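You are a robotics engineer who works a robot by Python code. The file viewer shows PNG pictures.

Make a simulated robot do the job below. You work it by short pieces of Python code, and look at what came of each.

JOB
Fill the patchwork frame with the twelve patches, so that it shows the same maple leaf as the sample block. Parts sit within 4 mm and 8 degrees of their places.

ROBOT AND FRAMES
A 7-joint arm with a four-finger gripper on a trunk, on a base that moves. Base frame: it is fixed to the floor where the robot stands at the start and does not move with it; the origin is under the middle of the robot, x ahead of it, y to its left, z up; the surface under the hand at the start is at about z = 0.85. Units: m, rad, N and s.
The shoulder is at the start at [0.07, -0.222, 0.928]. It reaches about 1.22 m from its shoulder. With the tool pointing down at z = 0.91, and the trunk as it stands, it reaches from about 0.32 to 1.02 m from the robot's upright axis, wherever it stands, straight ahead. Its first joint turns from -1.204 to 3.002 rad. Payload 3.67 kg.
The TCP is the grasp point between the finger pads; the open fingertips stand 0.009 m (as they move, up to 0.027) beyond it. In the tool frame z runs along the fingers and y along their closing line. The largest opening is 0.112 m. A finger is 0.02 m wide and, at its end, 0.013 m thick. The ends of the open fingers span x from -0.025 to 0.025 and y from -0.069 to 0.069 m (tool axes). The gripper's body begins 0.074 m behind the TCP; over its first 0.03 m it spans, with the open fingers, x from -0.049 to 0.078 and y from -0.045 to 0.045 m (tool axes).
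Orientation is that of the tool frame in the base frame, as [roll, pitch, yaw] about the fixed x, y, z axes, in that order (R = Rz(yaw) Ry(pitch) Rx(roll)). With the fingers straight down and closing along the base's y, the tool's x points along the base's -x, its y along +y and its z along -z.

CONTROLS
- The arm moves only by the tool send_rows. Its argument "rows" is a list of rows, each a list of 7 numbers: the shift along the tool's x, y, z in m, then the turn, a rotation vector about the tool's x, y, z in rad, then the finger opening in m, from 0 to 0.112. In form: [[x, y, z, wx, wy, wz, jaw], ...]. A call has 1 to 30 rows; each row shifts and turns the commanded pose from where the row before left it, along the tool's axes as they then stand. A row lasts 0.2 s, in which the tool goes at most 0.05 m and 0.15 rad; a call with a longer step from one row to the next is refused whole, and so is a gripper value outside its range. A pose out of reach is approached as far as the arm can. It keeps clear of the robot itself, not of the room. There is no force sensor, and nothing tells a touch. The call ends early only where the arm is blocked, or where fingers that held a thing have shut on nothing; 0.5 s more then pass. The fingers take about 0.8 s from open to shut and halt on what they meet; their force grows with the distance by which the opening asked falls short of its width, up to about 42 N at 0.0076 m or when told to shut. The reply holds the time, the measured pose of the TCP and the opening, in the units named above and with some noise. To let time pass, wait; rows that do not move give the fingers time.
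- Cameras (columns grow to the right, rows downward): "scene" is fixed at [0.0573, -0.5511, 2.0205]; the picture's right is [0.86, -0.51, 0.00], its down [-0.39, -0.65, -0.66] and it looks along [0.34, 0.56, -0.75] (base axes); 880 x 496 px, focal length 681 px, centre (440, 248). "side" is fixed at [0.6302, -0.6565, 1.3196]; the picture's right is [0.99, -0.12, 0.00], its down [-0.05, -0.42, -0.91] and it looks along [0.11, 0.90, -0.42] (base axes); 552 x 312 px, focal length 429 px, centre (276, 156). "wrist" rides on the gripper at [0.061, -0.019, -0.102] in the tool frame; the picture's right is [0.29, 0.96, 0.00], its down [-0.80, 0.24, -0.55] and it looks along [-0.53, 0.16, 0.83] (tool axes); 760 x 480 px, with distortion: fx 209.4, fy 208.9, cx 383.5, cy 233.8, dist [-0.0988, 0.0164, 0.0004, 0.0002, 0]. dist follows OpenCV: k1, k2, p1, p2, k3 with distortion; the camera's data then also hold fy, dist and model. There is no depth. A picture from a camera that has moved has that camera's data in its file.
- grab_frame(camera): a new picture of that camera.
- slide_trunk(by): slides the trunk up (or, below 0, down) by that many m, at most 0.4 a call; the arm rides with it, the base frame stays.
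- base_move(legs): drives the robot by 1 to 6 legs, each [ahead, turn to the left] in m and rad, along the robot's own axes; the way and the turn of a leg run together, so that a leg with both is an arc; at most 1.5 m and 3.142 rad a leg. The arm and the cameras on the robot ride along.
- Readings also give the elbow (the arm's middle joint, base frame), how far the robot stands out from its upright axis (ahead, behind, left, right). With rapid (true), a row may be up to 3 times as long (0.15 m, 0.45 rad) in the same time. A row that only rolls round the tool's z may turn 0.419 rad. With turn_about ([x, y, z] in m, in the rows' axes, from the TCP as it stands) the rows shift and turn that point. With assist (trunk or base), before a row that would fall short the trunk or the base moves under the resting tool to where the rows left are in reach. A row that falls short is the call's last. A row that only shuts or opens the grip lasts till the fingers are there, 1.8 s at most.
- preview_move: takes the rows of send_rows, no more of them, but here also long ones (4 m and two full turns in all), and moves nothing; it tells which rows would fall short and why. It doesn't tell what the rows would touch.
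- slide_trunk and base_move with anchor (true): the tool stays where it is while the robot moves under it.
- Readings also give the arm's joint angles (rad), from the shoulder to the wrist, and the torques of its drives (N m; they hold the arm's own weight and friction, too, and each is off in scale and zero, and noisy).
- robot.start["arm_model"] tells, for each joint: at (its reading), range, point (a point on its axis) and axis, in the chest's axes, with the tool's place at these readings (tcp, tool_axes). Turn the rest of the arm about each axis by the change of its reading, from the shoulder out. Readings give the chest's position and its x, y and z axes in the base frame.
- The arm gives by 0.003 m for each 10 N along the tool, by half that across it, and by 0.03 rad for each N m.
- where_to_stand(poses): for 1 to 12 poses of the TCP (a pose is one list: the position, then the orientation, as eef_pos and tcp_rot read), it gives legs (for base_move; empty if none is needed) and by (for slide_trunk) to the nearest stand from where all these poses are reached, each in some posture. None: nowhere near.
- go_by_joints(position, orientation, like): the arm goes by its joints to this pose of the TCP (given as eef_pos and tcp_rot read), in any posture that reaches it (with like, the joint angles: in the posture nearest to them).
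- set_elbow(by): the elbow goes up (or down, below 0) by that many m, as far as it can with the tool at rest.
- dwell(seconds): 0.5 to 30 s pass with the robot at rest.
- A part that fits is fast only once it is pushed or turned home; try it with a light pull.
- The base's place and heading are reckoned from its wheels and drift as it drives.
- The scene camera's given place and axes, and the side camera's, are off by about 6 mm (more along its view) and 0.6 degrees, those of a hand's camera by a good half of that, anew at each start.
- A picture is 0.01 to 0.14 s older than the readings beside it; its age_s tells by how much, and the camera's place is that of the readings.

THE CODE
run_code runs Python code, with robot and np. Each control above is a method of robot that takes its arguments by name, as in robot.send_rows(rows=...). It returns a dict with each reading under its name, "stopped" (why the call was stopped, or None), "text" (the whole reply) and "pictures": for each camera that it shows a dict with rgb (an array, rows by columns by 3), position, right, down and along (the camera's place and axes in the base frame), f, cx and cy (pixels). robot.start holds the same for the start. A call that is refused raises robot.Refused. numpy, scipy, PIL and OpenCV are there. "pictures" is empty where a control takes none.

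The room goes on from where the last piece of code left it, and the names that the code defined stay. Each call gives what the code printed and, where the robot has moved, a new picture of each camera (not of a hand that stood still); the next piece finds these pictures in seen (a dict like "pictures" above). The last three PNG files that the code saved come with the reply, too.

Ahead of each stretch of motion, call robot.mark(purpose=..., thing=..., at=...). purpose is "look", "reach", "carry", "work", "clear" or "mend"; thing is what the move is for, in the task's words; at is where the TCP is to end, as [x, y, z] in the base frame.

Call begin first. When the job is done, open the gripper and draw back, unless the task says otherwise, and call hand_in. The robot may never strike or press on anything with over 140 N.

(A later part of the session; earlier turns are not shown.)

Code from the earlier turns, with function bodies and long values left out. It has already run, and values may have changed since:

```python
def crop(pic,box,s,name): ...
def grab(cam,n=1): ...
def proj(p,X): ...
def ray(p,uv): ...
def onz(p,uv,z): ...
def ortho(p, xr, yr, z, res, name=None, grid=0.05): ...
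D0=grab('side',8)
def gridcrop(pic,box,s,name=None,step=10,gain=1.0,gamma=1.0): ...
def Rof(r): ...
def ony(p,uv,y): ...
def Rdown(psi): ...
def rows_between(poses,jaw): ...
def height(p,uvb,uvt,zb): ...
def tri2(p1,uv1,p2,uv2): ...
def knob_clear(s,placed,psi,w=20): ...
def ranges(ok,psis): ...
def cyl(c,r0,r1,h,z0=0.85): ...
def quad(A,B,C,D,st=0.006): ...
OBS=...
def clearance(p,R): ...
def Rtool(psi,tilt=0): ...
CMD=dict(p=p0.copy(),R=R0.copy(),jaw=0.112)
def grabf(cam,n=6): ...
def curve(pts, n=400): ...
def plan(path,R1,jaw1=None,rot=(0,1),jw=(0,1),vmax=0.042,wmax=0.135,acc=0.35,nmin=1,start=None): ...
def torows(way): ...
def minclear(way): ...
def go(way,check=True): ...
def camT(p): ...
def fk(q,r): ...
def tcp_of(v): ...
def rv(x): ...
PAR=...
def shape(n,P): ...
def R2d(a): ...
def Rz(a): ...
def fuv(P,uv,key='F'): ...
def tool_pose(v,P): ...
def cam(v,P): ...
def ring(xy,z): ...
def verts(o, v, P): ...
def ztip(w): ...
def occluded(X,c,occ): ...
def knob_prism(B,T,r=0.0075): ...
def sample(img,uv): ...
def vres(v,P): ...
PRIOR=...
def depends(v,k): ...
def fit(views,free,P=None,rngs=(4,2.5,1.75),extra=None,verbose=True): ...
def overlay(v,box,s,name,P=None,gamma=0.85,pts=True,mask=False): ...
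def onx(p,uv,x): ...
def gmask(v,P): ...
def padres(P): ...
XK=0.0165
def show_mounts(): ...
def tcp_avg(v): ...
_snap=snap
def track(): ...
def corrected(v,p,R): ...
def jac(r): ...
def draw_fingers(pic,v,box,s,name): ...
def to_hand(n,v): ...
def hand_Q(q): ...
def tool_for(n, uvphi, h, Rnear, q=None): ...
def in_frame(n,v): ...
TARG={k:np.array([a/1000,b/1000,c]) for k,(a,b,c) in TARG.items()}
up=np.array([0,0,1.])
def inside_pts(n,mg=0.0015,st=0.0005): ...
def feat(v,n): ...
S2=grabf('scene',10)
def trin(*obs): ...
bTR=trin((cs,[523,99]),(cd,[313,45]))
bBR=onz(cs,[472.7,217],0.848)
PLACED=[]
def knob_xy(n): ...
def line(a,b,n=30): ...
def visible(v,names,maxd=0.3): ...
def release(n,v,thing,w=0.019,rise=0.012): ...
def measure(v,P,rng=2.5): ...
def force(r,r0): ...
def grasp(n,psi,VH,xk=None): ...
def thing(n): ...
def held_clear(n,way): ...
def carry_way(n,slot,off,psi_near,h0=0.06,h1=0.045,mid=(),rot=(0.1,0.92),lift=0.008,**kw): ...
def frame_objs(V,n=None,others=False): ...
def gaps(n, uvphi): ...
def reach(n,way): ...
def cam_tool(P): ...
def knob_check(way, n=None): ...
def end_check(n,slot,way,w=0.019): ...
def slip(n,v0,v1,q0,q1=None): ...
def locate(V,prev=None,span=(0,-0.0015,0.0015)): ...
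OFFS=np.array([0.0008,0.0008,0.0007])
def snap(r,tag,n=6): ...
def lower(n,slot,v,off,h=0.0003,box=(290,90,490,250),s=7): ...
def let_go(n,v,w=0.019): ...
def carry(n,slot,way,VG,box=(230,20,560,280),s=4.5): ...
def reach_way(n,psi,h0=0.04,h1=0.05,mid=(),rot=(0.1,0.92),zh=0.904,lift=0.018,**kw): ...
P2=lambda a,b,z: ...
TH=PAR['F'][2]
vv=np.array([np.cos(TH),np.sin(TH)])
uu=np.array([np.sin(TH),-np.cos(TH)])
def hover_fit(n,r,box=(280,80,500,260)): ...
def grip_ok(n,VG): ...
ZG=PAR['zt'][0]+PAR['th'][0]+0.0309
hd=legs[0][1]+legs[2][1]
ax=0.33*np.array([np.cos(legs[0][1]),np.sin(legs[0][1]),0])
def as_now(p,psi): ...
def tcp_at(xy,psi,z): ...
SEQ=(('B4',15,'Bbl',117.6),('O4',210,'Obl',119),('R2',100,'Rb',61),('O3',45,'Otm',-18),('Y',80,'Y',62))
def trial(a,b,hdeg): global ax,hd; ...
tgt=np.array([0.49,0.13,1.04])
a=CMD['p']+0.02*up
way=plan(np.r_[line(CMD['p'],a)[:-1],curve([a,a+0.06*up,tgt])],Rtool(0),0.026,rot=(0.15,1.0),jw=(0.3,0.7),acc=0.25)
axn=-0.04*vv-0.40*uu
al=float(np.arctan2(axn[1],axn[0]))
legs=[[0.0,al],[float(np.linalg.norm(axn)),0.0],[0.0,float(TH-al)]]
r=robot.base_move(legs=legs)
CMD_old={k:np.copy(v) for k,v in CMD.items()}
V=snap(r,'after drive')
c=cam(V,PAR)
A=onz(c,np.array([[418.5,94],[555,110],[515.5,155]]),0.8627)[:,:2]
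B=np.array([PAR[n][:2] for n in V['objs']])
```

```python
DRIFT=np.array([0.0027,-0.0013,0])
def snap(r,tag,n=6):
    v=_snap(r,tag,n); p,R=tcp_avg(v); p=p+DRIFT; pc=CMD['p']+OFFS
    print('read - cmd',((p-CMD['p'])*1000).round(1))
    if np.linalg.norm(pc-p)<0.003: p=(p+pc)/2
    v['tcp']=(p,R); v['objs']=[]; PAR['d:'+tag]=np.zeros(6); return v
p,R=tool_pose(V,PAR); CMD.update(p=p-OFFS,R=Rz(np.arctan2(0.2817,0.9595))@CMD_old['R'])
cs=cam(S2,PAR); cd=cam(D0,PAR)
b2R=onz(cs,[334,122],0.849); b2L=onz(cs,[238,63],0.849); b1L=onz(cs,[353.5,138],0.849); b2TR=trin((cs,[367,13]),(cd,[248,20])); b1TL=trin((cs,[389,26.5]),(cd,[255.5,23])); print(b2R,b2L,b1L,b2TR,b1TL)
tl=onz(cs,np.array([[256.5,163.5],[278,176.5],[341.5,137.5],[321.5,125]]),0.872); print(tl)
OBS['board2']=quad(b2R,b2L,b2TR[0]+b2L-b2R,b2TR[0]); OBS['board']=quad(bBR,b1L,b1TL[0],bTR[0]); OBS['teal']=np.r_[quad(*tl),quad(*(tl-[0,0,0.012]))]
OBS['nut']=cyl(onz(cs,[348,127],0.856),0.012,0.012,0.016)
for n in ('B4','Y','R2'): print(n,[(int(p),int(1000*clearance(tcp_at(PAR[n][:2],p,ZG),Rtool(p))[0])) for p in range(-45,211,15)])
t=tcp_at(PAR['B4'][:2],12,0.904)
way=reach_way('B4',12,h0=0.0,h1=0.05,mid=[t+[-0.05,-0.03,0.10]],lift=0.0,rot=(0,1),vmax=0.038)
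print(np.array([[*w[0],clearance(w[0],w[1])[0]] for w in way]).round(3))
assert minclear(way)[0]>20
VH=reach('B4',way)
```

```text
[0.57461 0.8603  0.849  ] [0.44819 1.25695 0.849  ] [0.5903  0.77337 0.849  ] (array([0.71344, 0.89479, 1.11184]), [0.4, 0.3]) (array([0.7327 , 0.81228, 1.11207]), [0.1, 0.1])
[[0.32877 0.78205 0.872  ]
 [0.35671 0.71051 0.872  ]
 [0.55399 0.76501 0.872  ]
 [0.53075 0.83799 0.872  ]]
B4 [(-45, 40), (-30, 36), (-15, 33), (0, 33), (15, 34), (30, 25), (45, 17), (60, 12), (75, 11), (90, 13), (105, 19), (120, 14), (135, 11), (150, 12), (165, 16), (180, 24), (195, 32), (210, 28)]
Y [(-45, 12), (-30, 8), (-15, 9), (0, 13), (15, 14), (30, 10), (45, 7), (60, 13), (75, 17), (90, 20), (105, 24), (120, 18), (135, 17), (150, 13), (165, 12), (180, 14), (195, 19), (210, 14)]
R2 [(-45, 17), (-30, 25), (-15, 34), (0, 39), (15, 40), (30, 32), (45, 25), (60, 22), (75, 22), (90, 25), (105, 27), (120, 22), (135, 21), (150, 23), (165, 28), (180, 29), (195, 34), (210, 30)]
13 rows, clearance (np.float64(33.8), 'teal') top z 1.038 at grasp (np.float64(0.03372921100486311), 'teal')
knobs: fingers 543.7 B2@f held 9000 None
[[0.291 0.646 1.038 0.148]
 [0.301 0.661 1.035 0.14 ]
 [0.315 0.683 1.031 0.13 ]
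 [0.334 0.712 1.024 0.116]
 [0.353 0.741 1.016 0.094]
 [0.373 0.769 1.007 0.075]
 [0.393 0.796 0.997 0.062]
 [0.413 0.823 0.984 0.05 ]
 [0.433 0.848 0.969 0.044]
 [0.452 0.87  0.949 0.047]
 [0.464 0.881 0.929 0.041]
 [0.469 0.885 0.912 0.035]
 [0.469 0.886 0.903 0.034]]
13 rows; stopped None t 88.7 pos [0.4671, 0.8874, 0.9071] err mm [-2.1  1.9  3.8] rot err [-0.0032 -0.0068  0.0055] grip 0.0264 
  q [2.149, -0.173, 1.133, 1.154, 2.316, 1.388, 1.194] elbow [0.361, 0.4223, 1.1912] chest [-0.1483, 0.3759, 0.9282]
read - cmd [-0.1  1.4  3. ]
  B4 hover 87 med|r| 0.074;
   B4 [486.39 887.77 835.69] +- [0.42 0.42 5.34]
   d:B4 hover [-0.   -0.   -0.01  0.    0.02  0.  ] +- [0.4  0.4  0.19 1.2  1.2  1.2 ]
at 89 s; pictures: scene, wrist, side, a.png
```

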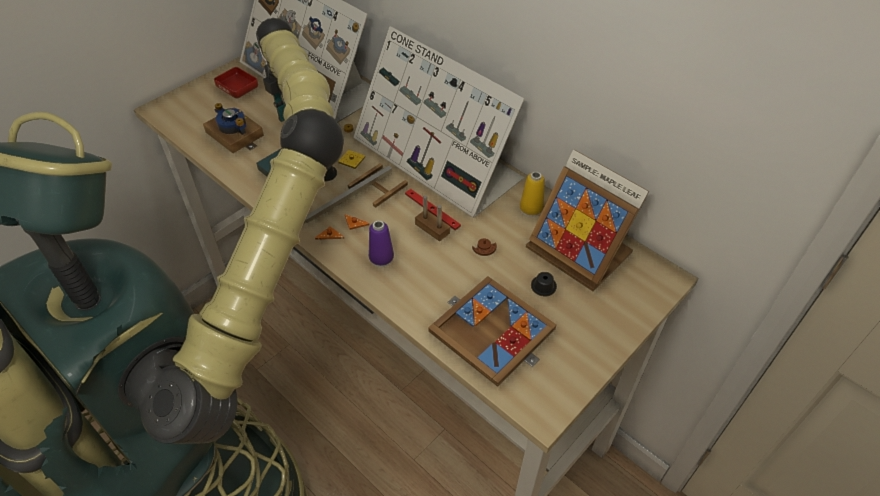

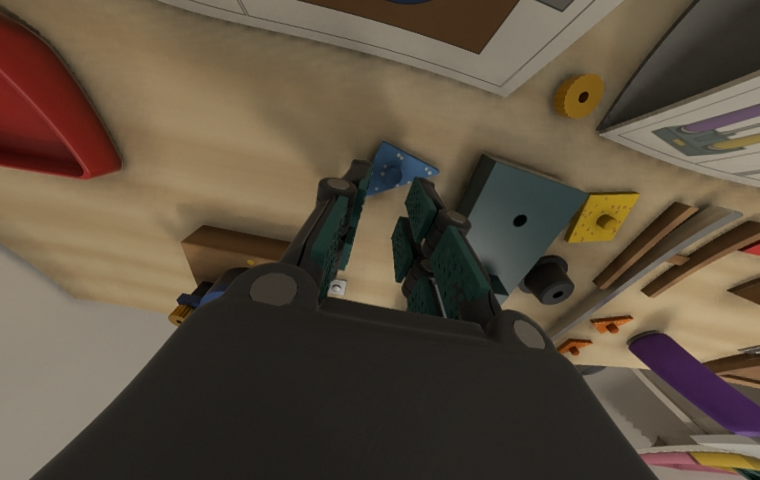

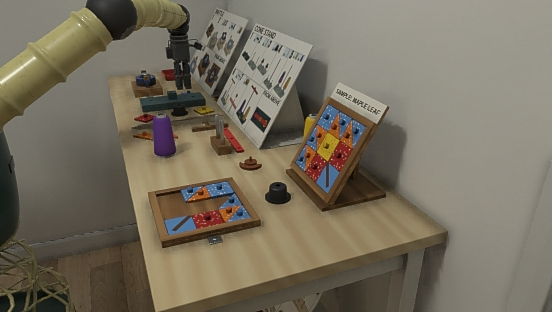

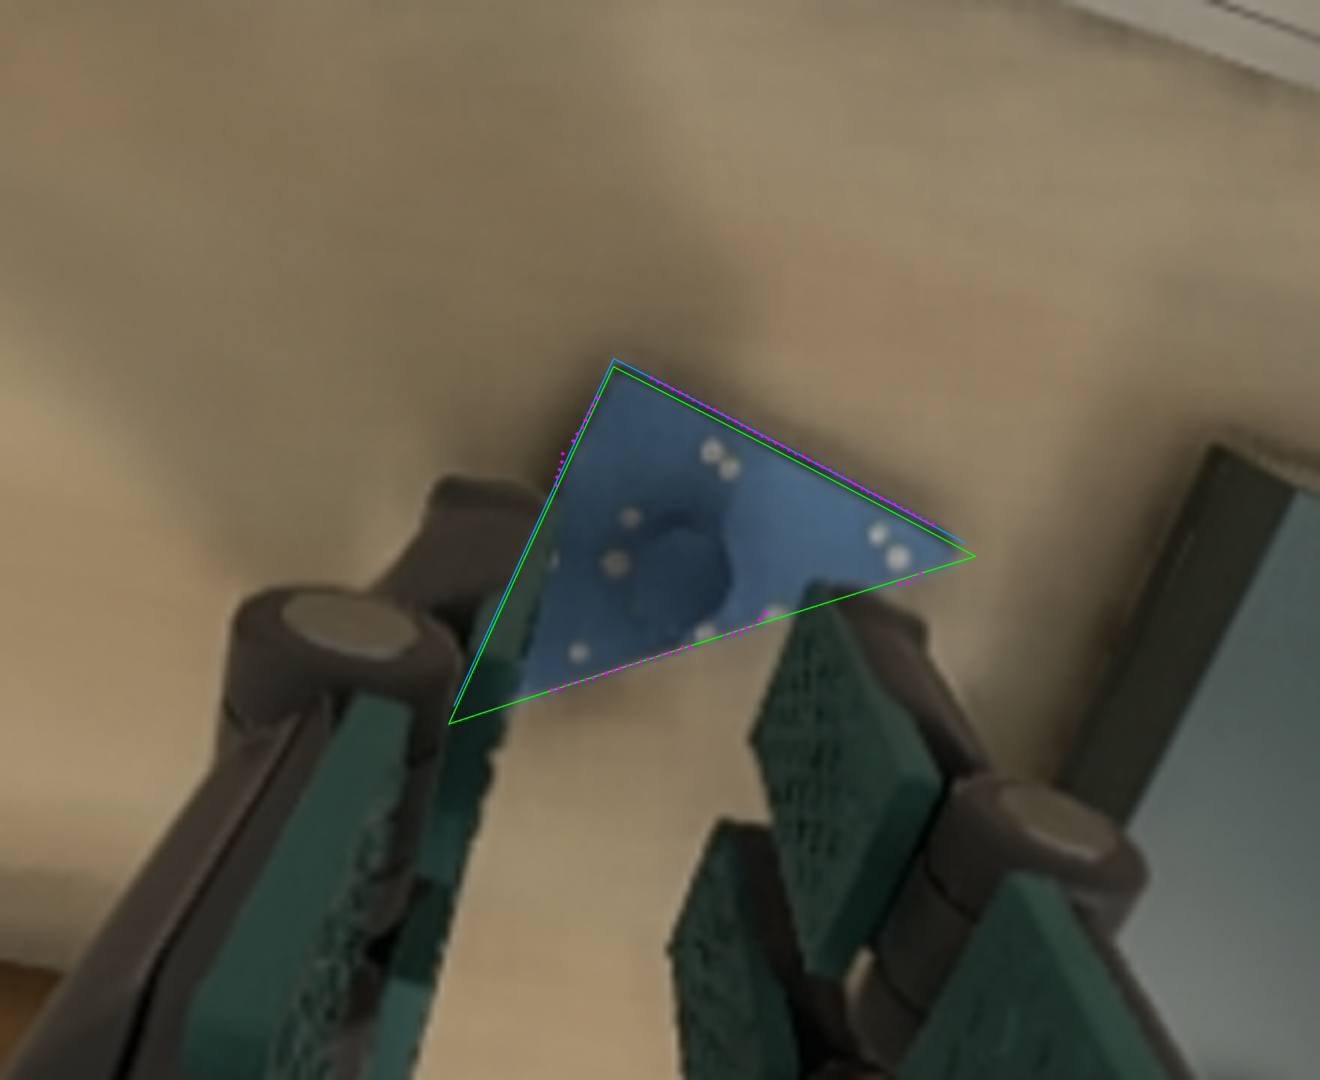

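```python
VH['objs']=['B4','Y','O3','O4']; PRIOR['d:B4 hover']=(np.array([0,0,0.0008,0,0,0]),np.r_[0.001,0.001,0.0007,[0.0012]*3]); PRIOR['Y']=(PAR['Y'].copy(),np.array([0.0008,0.0008,0.03]))
fit([VH],['B4','Y','d:B4 hover'],rngs=(3,1.75,1.75)); track()
print(tcp_of(VH)[0],VH['r']['eef_pos'],CMD['p'])
overlay(VH,(340,110,700,380),4,'a.png')
```

```text
B4 hover 390 med|r| 0.133;
   B4 [486.34 888.76 839.08] +- [0.45 0.61 5.66]
   Y [548.04 697.89 562.68] +- [0.32 0.48 5.49]
   d:B4 hover [ 0.1   1.16  0.76 -0.43  0.21  0.12] +- [0.44 0.64 0.38 0.87 1.01 1.03]
B2 hover true-cmd [0.69 0.93 0.29] [-1.5  1.5  0.4] d [ 0.    0.    0.05  0.02 -0.02 -0.  ]
B2 grip true-cmd [0.64 0.9  0.85] [ 3.1 -0.8 -1.3] d [-0.   -0.    0.01  0.03 -0.03  0.  ]
B2 over true-cmd [1.15 1.5  0.06] [-0.6 -3.1  4.7] d [ 0.38 -0.08 -0.76  0.58  0.1   0.35]
B2 set true-cmd [0.23 1.38 0.13] [-0.8 -6.5  5.3] d [-0.28 -0.33 -0.38  0.98 -0.23  0.18]
B2 off true-cmd [0.46 1.16 0.32] [ 0.1 -6.5  5.4] d [-0.01 -0.59 -0.13  0.27 -0.44 -0.63]
before drive true-cmd [0.03 0.69 0.73] [-0.5 -6.5  1.1] d [-0.49 -0.53  0.21 -1.43  0.69  0.12]
after drive true-cmd [-202.42  509.45   -0.04] [  0.1  -5.2 286. ] d [ 2.7  -1.3  -0.19 -0.91 -0.09 -0.18]
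B4 hover true-cmd [0.47 2.24 2.61] [-3.2 -6.4  4.8] d [ 0.1   1.16  0.76 -0.43  0.21  0.12]
[0.46575 0.88892 0.90551] [0.4671, 0.8874, 0.9071] [0.46919 0.8855  0.9033 ]
at 89 s; pictures: a.png
```

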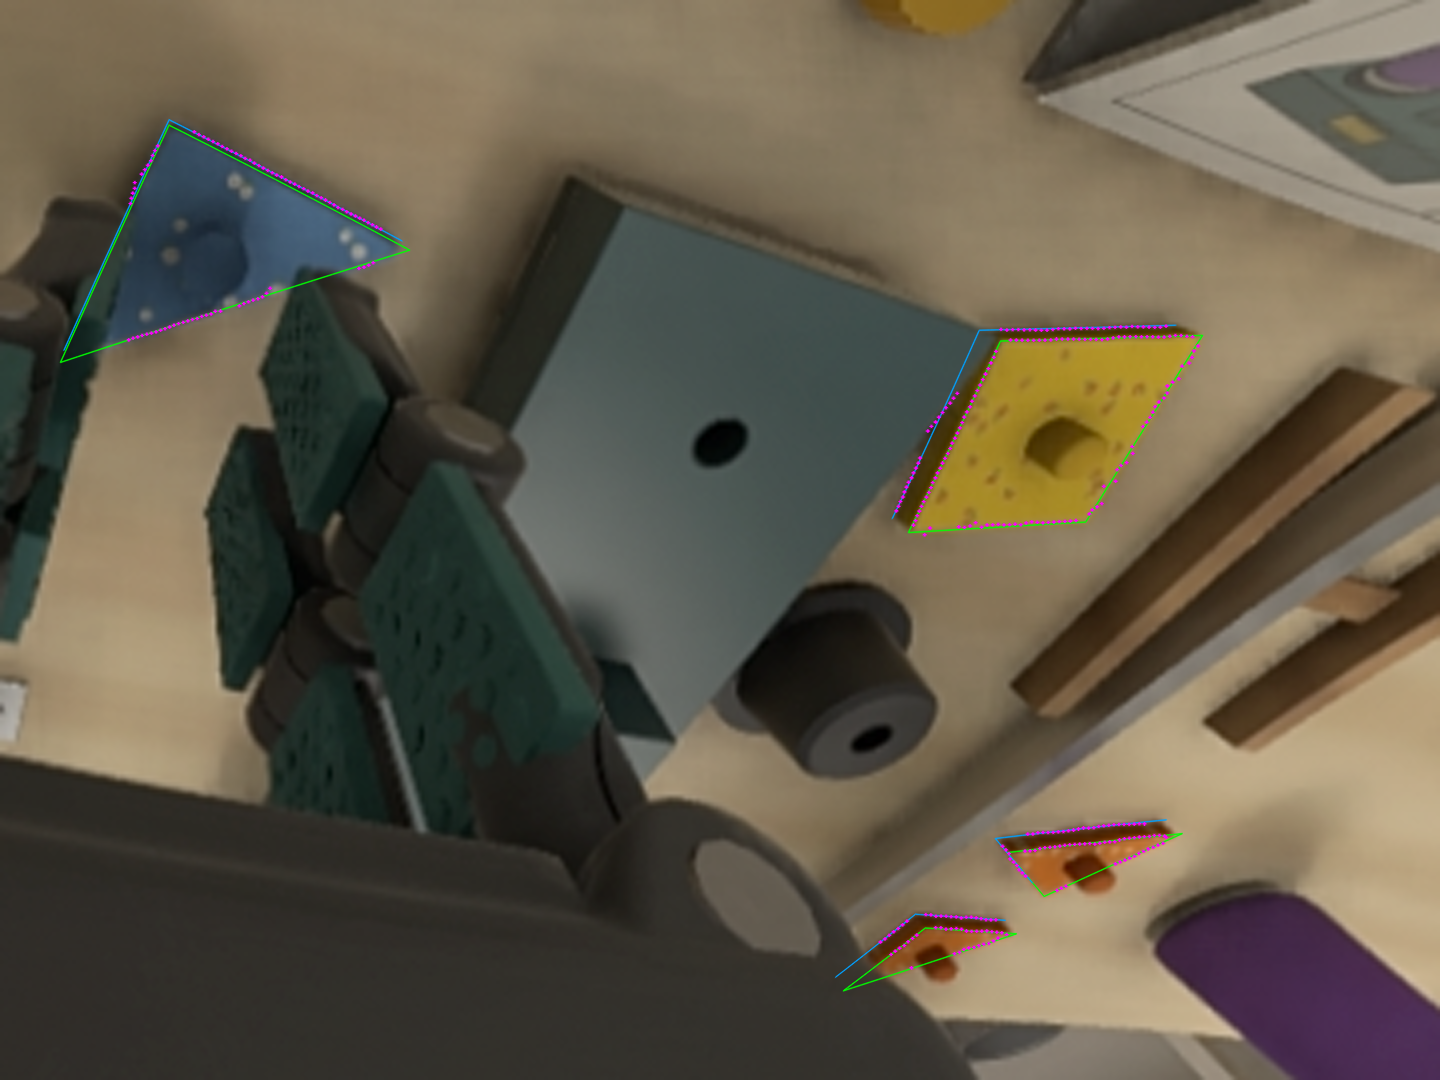

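```python
def rebase(v,om):
    p,_=tool_pose(v,PAR); CMD.update(p=p-OFFS,R=rv(om)@CMD['R']); v['cmd']={k:np.copy(x) for k,x in CMD.items()}
rebase(VH,[0.002,-0.0055,0.0015])
VH['objs']=['B4','Y']
VG=grasp('B4',12,VH); grip_ok('B4',VG)
t=CMD['p']
way=carry_way('B4','Bbl',(1.2,1.0),114,h0=0.10,h1=0.10,mid=[np.array([0.47,0.68,1.03]),np.array([0.55,0.26,1.09])],rot=(0.08,0.92))
end_check('B4','Bbl',way); print(np.array([[*w[0],clearance(w[0],w[1])[0]] for w in way]).round(3)); print(robot.preview_move(rows=torows(way))['text'])
```

```text
move [  0.5  -2.4 -20.3]
4 rows; stopped None t 90.6 pos [0.4689, 0.8857, 0.8866] err mm [-0.5  1.2  1.7] rot err [-0.0051  0.0012 -0.0011] grip 0.0121 
  q [2.131, -0.166, 1.122, 1.175, 2.307, 1.36, 1.208] elbow [0.3686, 0.4216, 1.1857] chest [-0.1484, 0.376, 0.9282]
force on tool est [0.7 0.1 0.5]
read - cmd [2.3 0.2 1.5]
expected [ 15.89   0.1   31.25 633.88  -0.83   1.61]
  B4 grip 247 med|r| 0.171;
   B4@h [ 15.34  -0.05  31.14 627.81  -0.94   1.99] +- [0.11 0.16 0.18 6.22 2.75 3.25]
   d:B4 grip [ 0.34  0.53 -0.1  -0.02  0.24  1.04] +- [0.21 0.28 0.17 0.91 1.11 1.02]
B4 dots: shift mm,mm,deg [-0.   -0.14  0.38] corr 0.95 552
27 rows; psi 114.5 clear (np.float64(26.7), 'tealpost') held (np.float64(19.6), 'teal') top z 1.033
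knobs: fingers 23.0 B2@f held 18.2 B2@f
[[0.469 0.885 0.894 0.033]
 [0.469 0.881 0.912 0.031]
 [0.47  0.866 0.935 0.036]
 [0.472 0.837 0.957 0.027]
 [0.474 0.804 0.973 0.038]
 [0.477 0.769 0.986 0.051]
 [0.479 0.734 0.996 0.062]
 [0.482 0.698 1.004 0.082]
 [0.486 0.662 1.012 0.097]
 [0.489 0.626 1.018 0.104]
 [0.492 0.589 1.022 0.117]
 [0.494 0.553 1.027 0.122]
 [0.497 0.516 1.03  0.113]
 [0.5   0.479 1.032 0.088]
 [0.502 0.442 1.033 0.064]
 [0.504 0.406 1.033 0.047]
 [0.506 0.369 1.032 0.046]
 [0.507 0.332 1.03  0.044]
 [0.508 0.295 1.026 0.058]
 [0.508 0.259 1.021 0.084]
 [0.508 0.223 1.012 0.114]
 [0.506 0.188 1.001 0.143]
 [0.504 0.155 0.984 0.168]
 [0.5   0.127 0.961 0.173]
 [0.497 0.113 0.937 0.17 ]
 [0.496 0.109 0.919 0.166]
 [0.496 0.108 0.91  0.165]]
every row is in reach
at 91 s; pictures: scene, wrist, side, a.png, b.png
```

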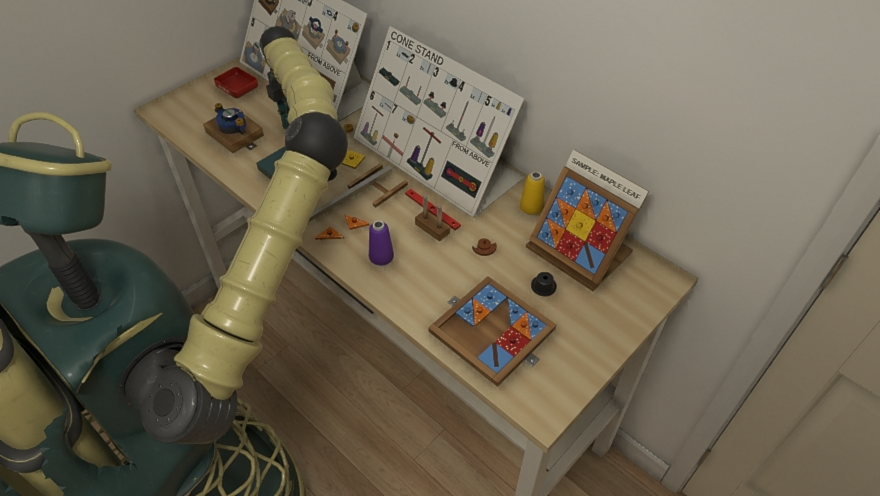

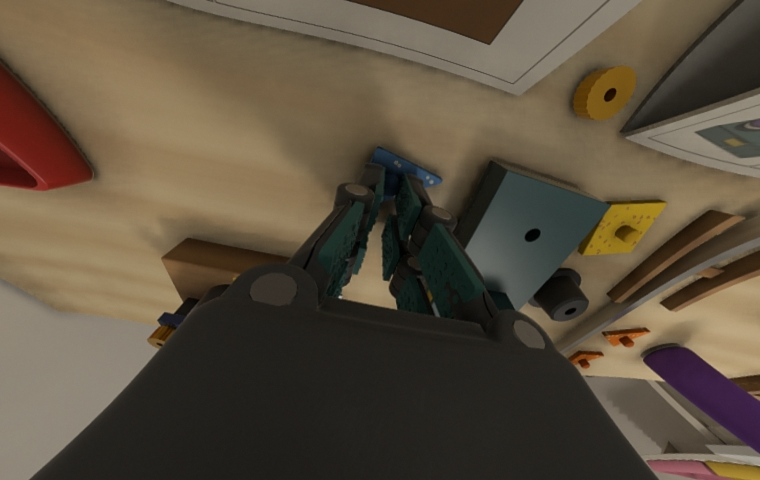

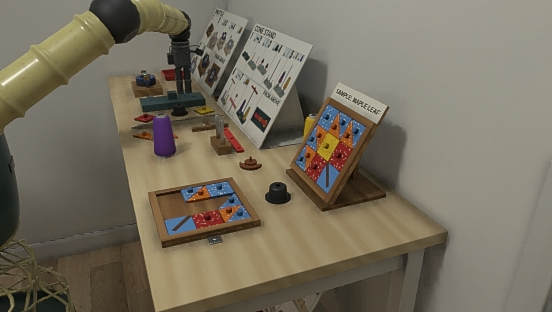

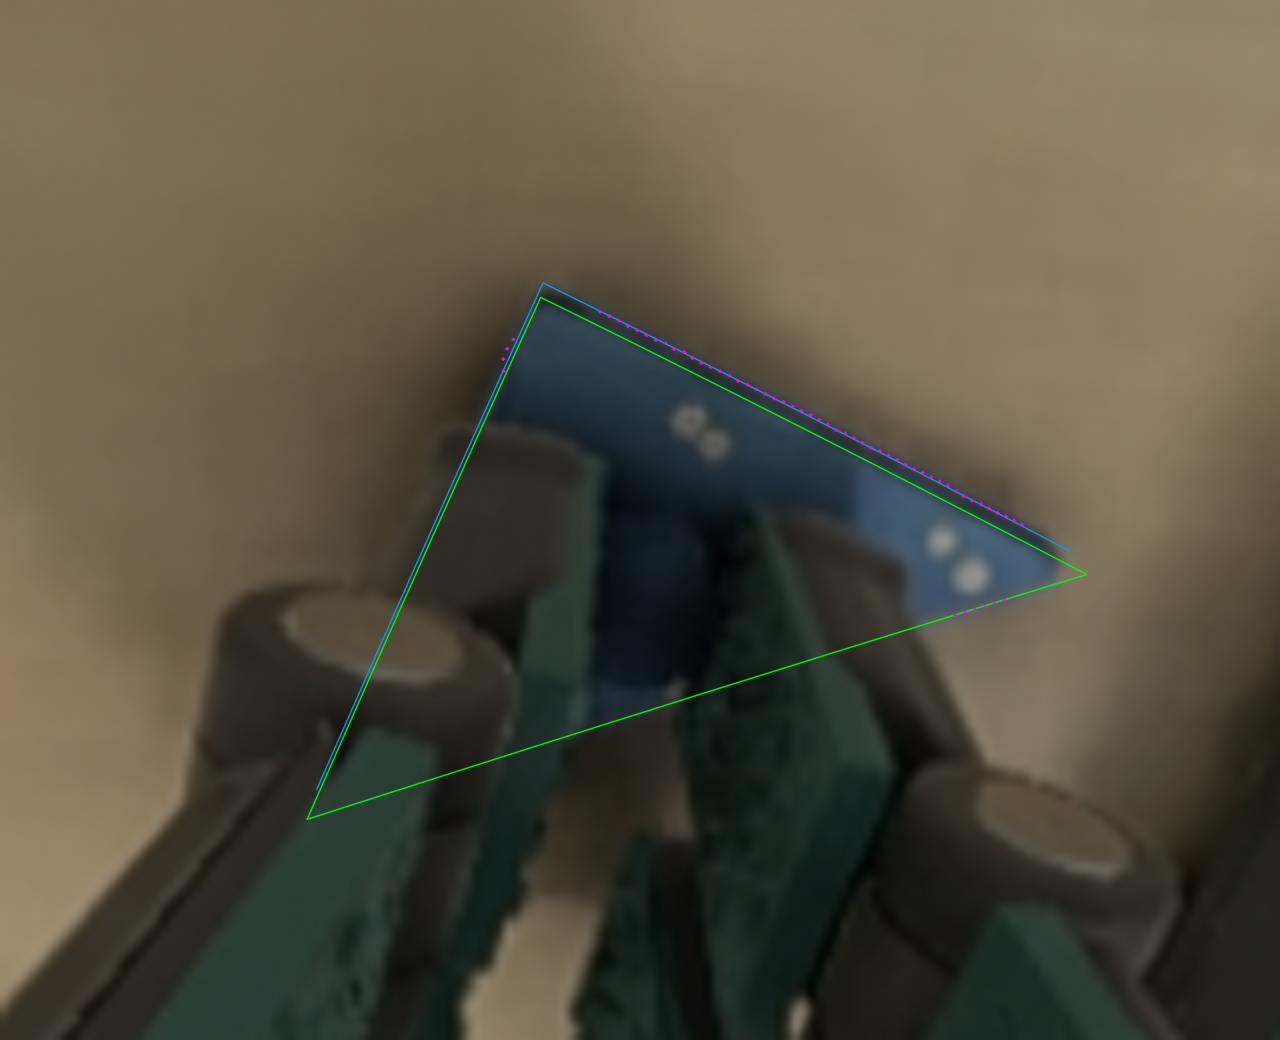

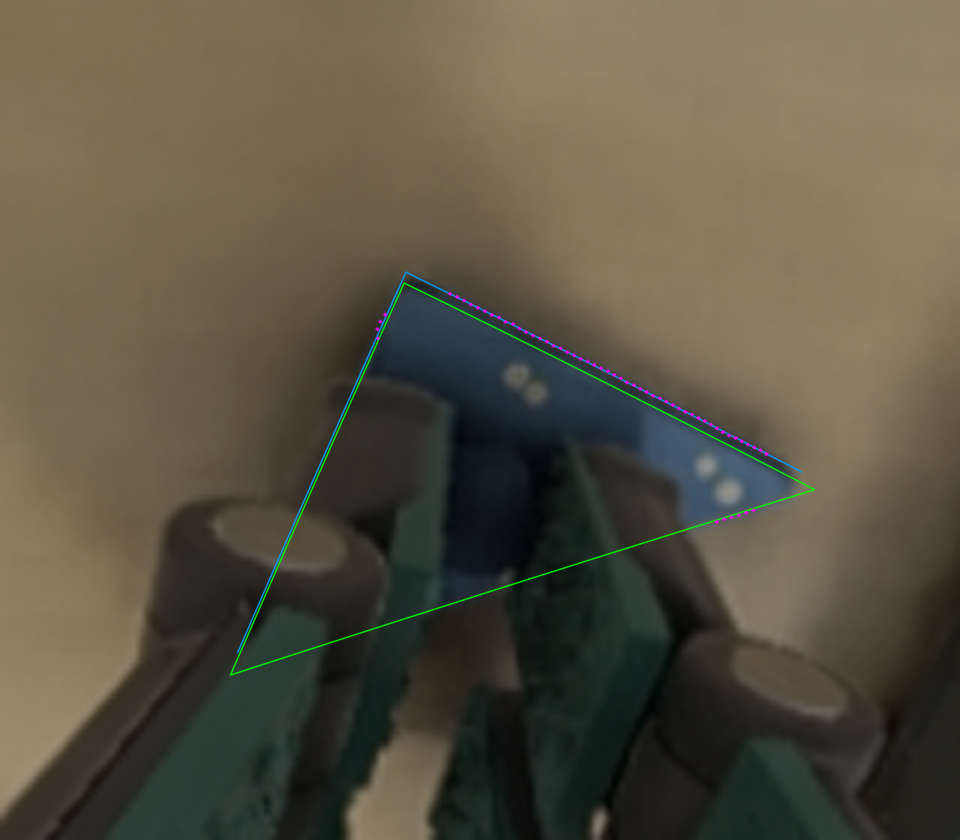

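```python
V=carry('B4','Bbl',way,VG); track()
```

```text
27 rows; stopped None t 96.5 pos [0.4941, 0.1081, 0.9109] err mm [-1.9 -0.1  0.7] rot err [ 0.001   0.0001 -0.0004] grip 0.0121 
  q [2.281, 1.384, 1.241, 2.112, 1.873, 1.822, -0.967] elbow [0.2249, -0.2703, 1.0052] chest [-0.1485, 0.3758, 0.9266]
read - cmd [ 1.1 -1.7  0.3]
B4 dots: shift mm,mm,deg [ 0.03  0.03 -0.04] corr 0.94 554
  B4 over 533 med|r| 0.15;
   d:B4 over [ 0.74 -0.13 -0.06 -1.25 -0.22  1.27] +- [0.08 0.1  0.14 1.04 1.   0.71]
  B4 over 532 med|r| 0.129;
   d:B4 over [ 0.74 -0.13  0.01 -1.   -0.14  1.11] +- [0.09 0.11 0.16 1.06 1.03 0.8 ]
   R1@f [52.48 -0.54 -0.26] +- [0.2  0.14 4.71]
   B1@f [ 61.77  61.22 786.97] +- [0.2 0.2 5. ]
   O2@f [   44.59    44.41 -2347.03] +- [0.2 0.2 5. ]
   B3@f [ 10.05  60.42 777.36] +- [0.2 0.2 5. ]
   BS@f [-52.3   52.41  -6.4 ] +- [0.11 0.12 3.69]
   O1@f [-44.03   9.58 773.72] +- [0.15 0.13 4.34]
   B2@f [  -61.14    -8.99 -2358.6 ] +- [0.11 0.15 4.07]
B4 in frame: uv mm [-58.49 -59.78] phi deg -134.99 above floor mm 16.82 tilt [-0.002  0.001]
{'left': 3.7, 'near': 2.4, 'B2': 2.8}
B2 over true-cmd [1.15 1.5  0.06] [-0.6 -3.1  4.7] d [ 0.38 -0.08 -0.76  0.58  0.1   0.35]
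B2 set true-cmd [0.23 1.38 0.13] [-0.8 -6.5  5.3] d [-0.28 -0.33 -0.38  0.98 -0.23  0.18]
B2 off true-cmd [0.46 1.16 0.32] [ 0.1 -6.5  5.4] d [-0.01 -0.59 -0.13  0.27 -0.44 -0.63]
before drive true-cmd [0.03 0.69 0.73] [-0.5 -6.5  1.1] d [-0.49 -0.53  0.21 -1.43  0.69  0.12]
after drive true-cmd [-202.42  509.45   -0.04] [  0.1  -5.2 286. ] d [ 2.7  -1.3  -0.19 -0.91 -0.09 -0.18]
B4 hover true-cmd [0.8 0.8 0.7] [-5.2 -0.9  3.3] d [ 0.1   1.16  0.76 -0.43  0.21  0.12]
B4 grip true-cmd [1.88 1.04 0.98] [-4.8  1.1  0.1] d [ 0.34  0.53 -0.1  -0.02  0.24  1.04]
B4 over true-cmd [ 1.68 -0.59  0.54] [-0.5 -1.7  0.1] d [ 0.74 -0.13  0.01 -1.   -0.14  1.11]
at 96 s; pictures: scene, wrist, side, a.png
```

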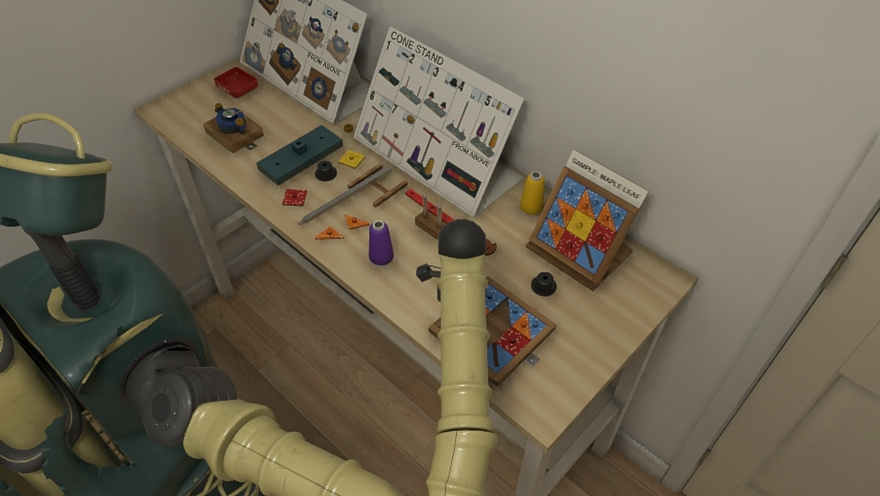

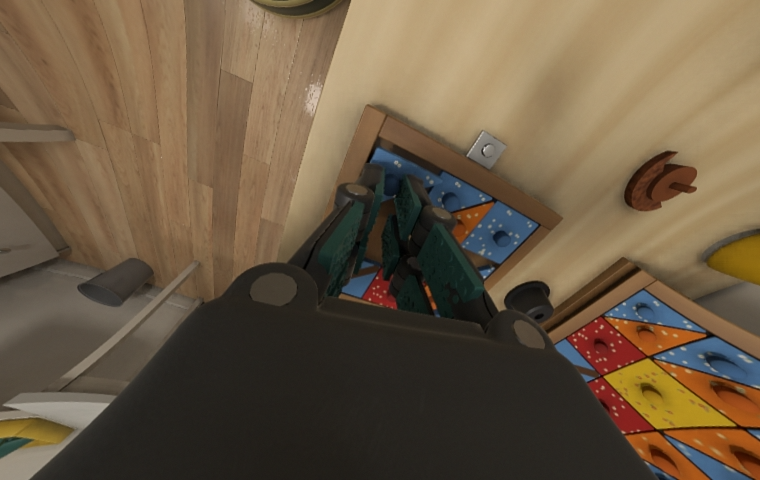

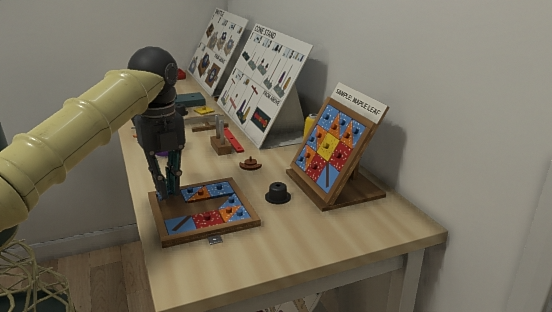

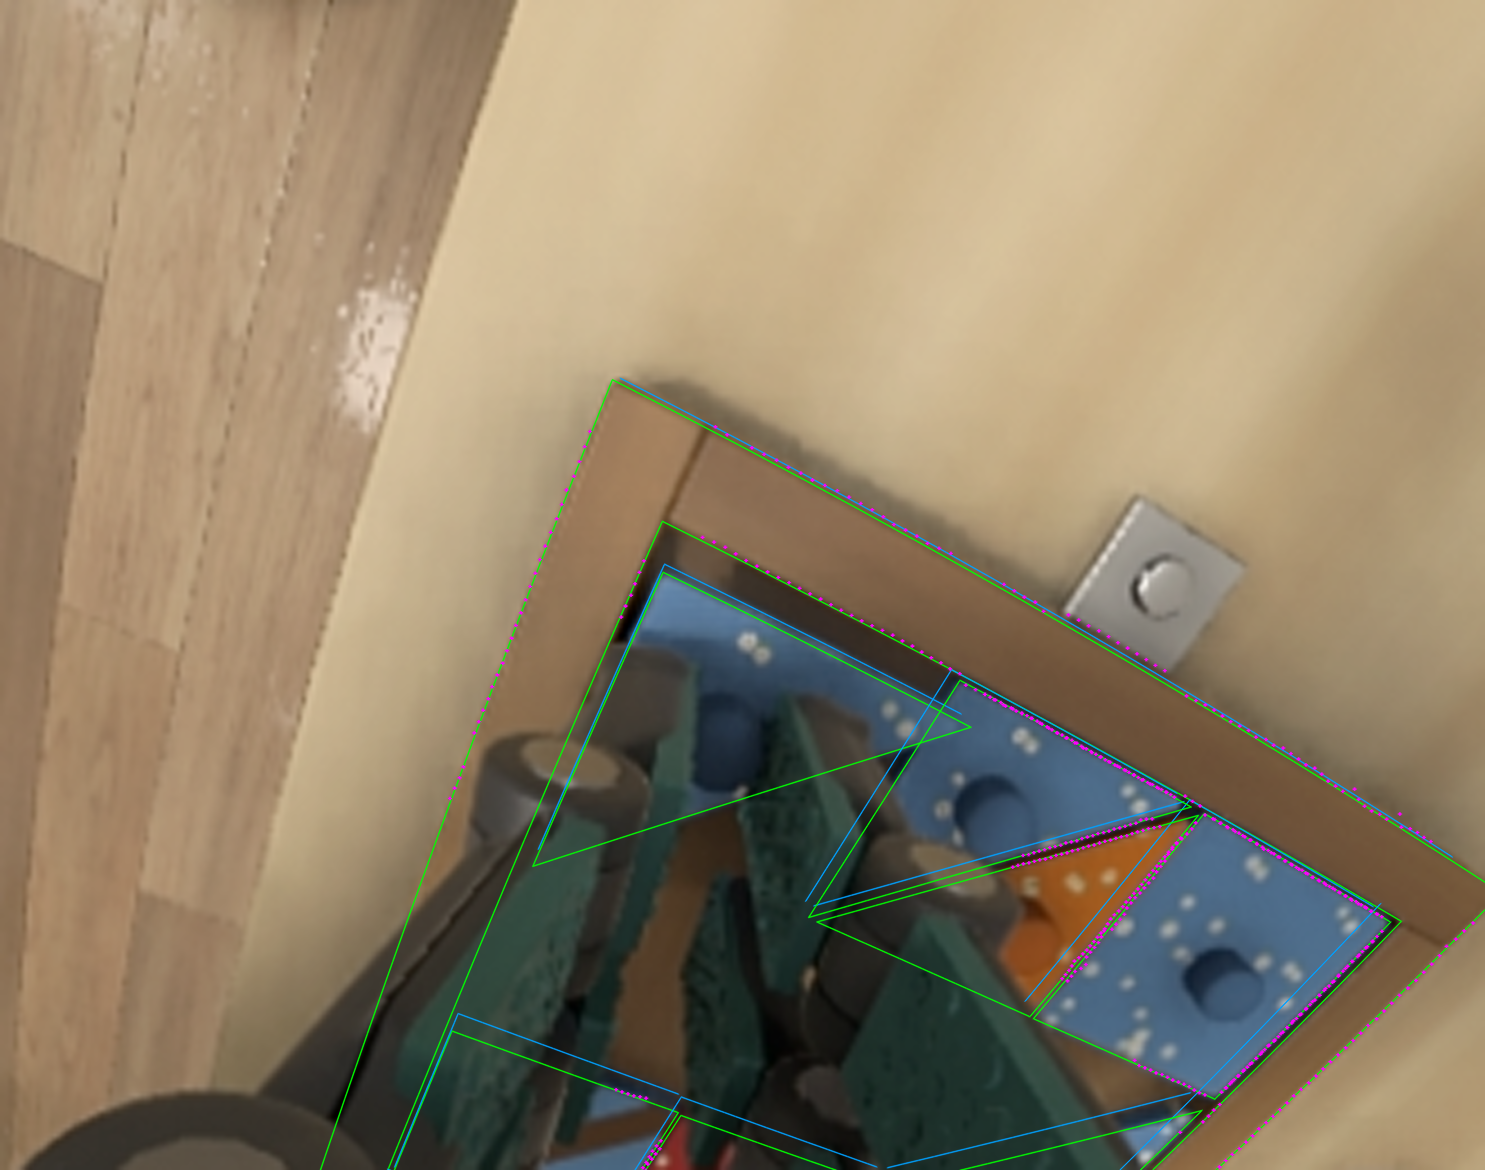

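```python
OFFS=np.array([0.0016,-0.0004,0.0006]); FERR=OFFS.copy()
V=lower('B4','Bbl',V,(1.2,1.0),h=0.0003)
```

```text
gaps on entry {'left': 2.1, 'near': 1.9, 'B2': 3.3} at end {'left': 0.9, 'near': 0.9, 'B2': 4.4}
4 rows; stopped None t 97.8 pos [0.4915, 0.1108, 0.8965] err mm [-2.4  0.3  2.8] rot err [ 0.0014 -0.0036 -0.0003] grip 0.0121 
  q [2.269, 1.391, 1.227, 2.131, 1.855, 1.798, -0.96] elbow [0.2238, -0.2734, 0.9989] chest [-0.1484, 0.3757, 0.9266]
read - cmd [ 0.7 -1.7  2.3]
force on tool est [ 0.2 -0.2 -0.5]
B4 dots: shift mm,mm,deg [ 0.01 -0.   -0.05] corr 1.0 554
  B4 set 518 med|r| 0.152;
   d:B4 set [ 1.29  1.3  -0.39 -0.64  0.06  1.03] +- [0.07 0.09 0.13 1.   0.94 0.76]
B4 in frame: uv mm [-61.88 -60.25] phi deg -134.96 above floor mm 0.78 tilt [-0.003  0.   ]
{'left': 0.3, 'near': 1.9, 'B2': 3.3}
at 98 s; pictures: scene, wrist, side, a.png
```

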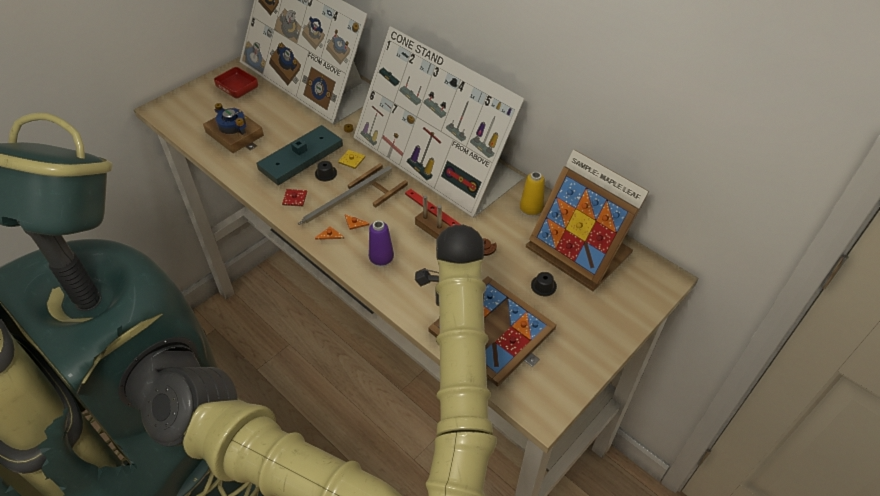

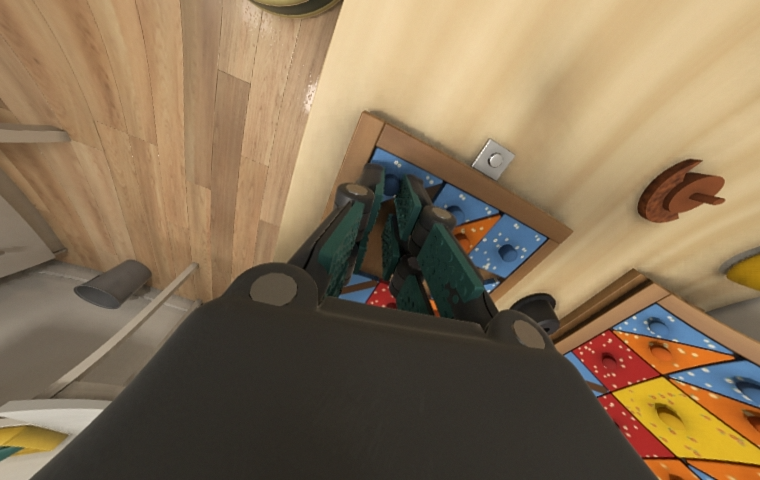

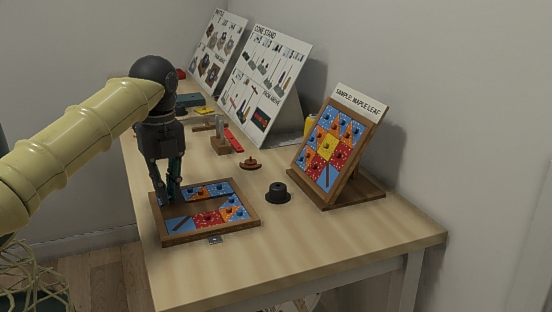

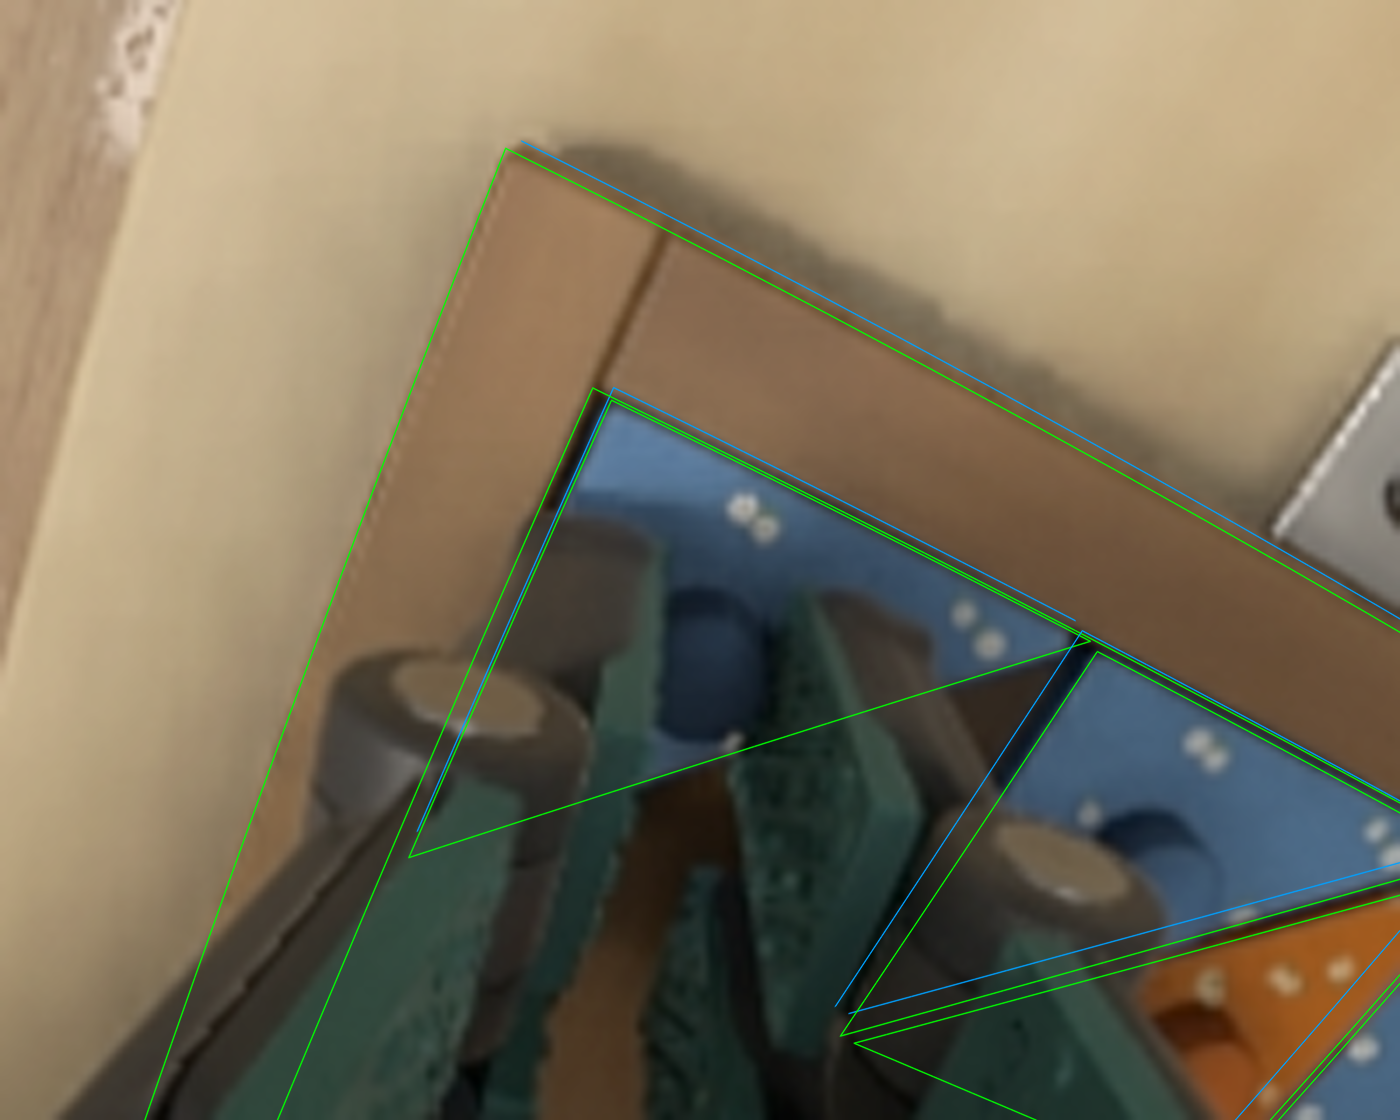

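```python
def let_go(n,v,w=0.019):
    robot.mark(purpose='clear',thing=thing(n),at=[float(x) for x in CMD['p']]); q0,h0=in_frame(n,v)
    r=go([(CMD['p']+(0.0003 if h0<0.0002 else 0)*up,CMD['R'].copy(),w)]); V=snap(r,n+' off'); frame_objs(V,n); force(r,v['r'])
    locate(V,v,span=(0,))
    _,h=in_frame(n,V); q1=PAR[n+'@h'].copy(); q1[2]+=h
    PAR[n+'@h']=slip(n,v,V,PAR[n+'@h'],q1); PAR[n+'@f']=in_frame(n,V)[0]; PLACED.append(n+'@f'); print(gaps(n,PAR[n+'@f']))
    return V
OFFS=np.array([0.0019,0.0001,0.0008]); FERR=OFFS.copy(); DRIFT=np.array([0.0038,-0.0003,0])
V=let_go('B4',V)
def place_clear(slot,psi,xk=XK,w=0.019,extra=()):
    ex=np.array([np.cos(np.radians(psi)),np.sin(np.radians(psi))]); ey=np.array([ex[1],-ex[0]]); best=9
    for q in [PAR[o][:2] for o in PLACED]+[TARG[e][:2] for e in extra]:
        d=fuv(PAR,q)-fuv(PAR,TARG[slot][:2]); x=d@ex+xk; y=abs(d@ey)
        best=min(best,np.hypot(max(abs(x)-0.025,0),max(y-w/2-0.013,0.006-y,0))-0.006)
    return round(best*1000,1)
print([(p,float(place_clear('Obl',p))) for p in range(105,200,10)])
way=reach_way('O4',218,h0=0.07,h1=0.10,mid=[np.array([0.40,0.25,1.05]),np.array([0.33,0.47,1.05])],rot=(0.05,0.9),vmax=0.042)
print(np.array([[*w[0],clearance(w[0],w[1])[0]] for w in way]).round(3)); print(robot.preview_move(rows=torows(way+[(way[-1][0]-0.02*up,way[-1][1],0.026)]))['text'])
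```

```text
B4 in frame: uv mm [-61.88 -60.25] phi deg -134.96 above floor mm 0.78 tilt [-0.003  0.   ]
1 rows; stopped None t 98.6 pos [0.4918, 0.111, 0.8965] err mm [-2.1  0.5  2.8] rot err [ 0.0014 -0.0036 -0.0003] grip 0.0189 
  q [2.269, 1.391, 1.227, 2.131, 1.855, 1.798, -0.962] elbow [0.2254, -0.273, 1.0004] chest [-0.1484, 0.3757, 0.9266]
read - cmd [ 2.2 -0.5  2.3]
force on tool est [-0.3  0.5 -0.2]
  B4 off 474 med|r| 0.134;
   d:B4 off [ 0.78  0.78 -0.55 -0.51  0.44  0.84] +- [0.08 0.09 0.13 0.99 0.94 0.75]
B4 in frame: uv mm [-62.13 -59.83] phi deg -134.97 above floor mm 0.75 tilt [-0.002 -0.   ]
B4 dots: shift mm,mm,deg [-0.42 -0.67 -1.17] corr 0.96 492
B4 in frame: uv mm [-61.61 -60.42] phi deg -136.14 above floor mm 0.0 tilt [-0.002 -0.   ]
{'left': 0.2, 'near': 1.1, 'B2': 3.2}
[(105, 3.0), (115, 5.6), (125, 7.6), (135, 9.0), (145, 9.5), (155, 6.5), (165, 0.7), (175, -0.0), (185, -5.1), (195, -6.0)]
19 rows, clearance (np.float64(25.4), 'bar') top z 1.023 at grasp (np.float64(0.024869983516953003), 'bar')
knobs: fingers 1.4 B4@f held 9000 None
[[0.494 0.11  0.904 0.165]
 [0.493 0.112 0.925 0.17 ]
 [0.484 0.127 0.95  0.172]
 [0.468 0.156 0.974 0.156]
 [0.454 0.184 0.989 0.13 ]
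 [0.441 0.211 1.    0.107]
 [0.43  0.237 1.008 0.09 ]
 [0.42  0.262 1.014 0.077]
 [0.411 0.288 1.018 0.061]
 [0.403 0.314 1.022 0.047]
 [0.395 0.341 1.023 0.046]
 [0.389 0.369 1.023 0.049]
 [0.384 0.399 1.02  0.047]
 [0.381 0.431 1.012 0.057]
 [0.383 0.466 0.995 0.078]
 [0.392 0.491 0.964 0.074]
 [0.398 0.499 0.934 0.045]
 [0.4   0.501 0.914 0.029]
 [0.4   0.501 0.903 0.025]]
every row is in reach
at 99 s; pictures: scene, wrist, side
```

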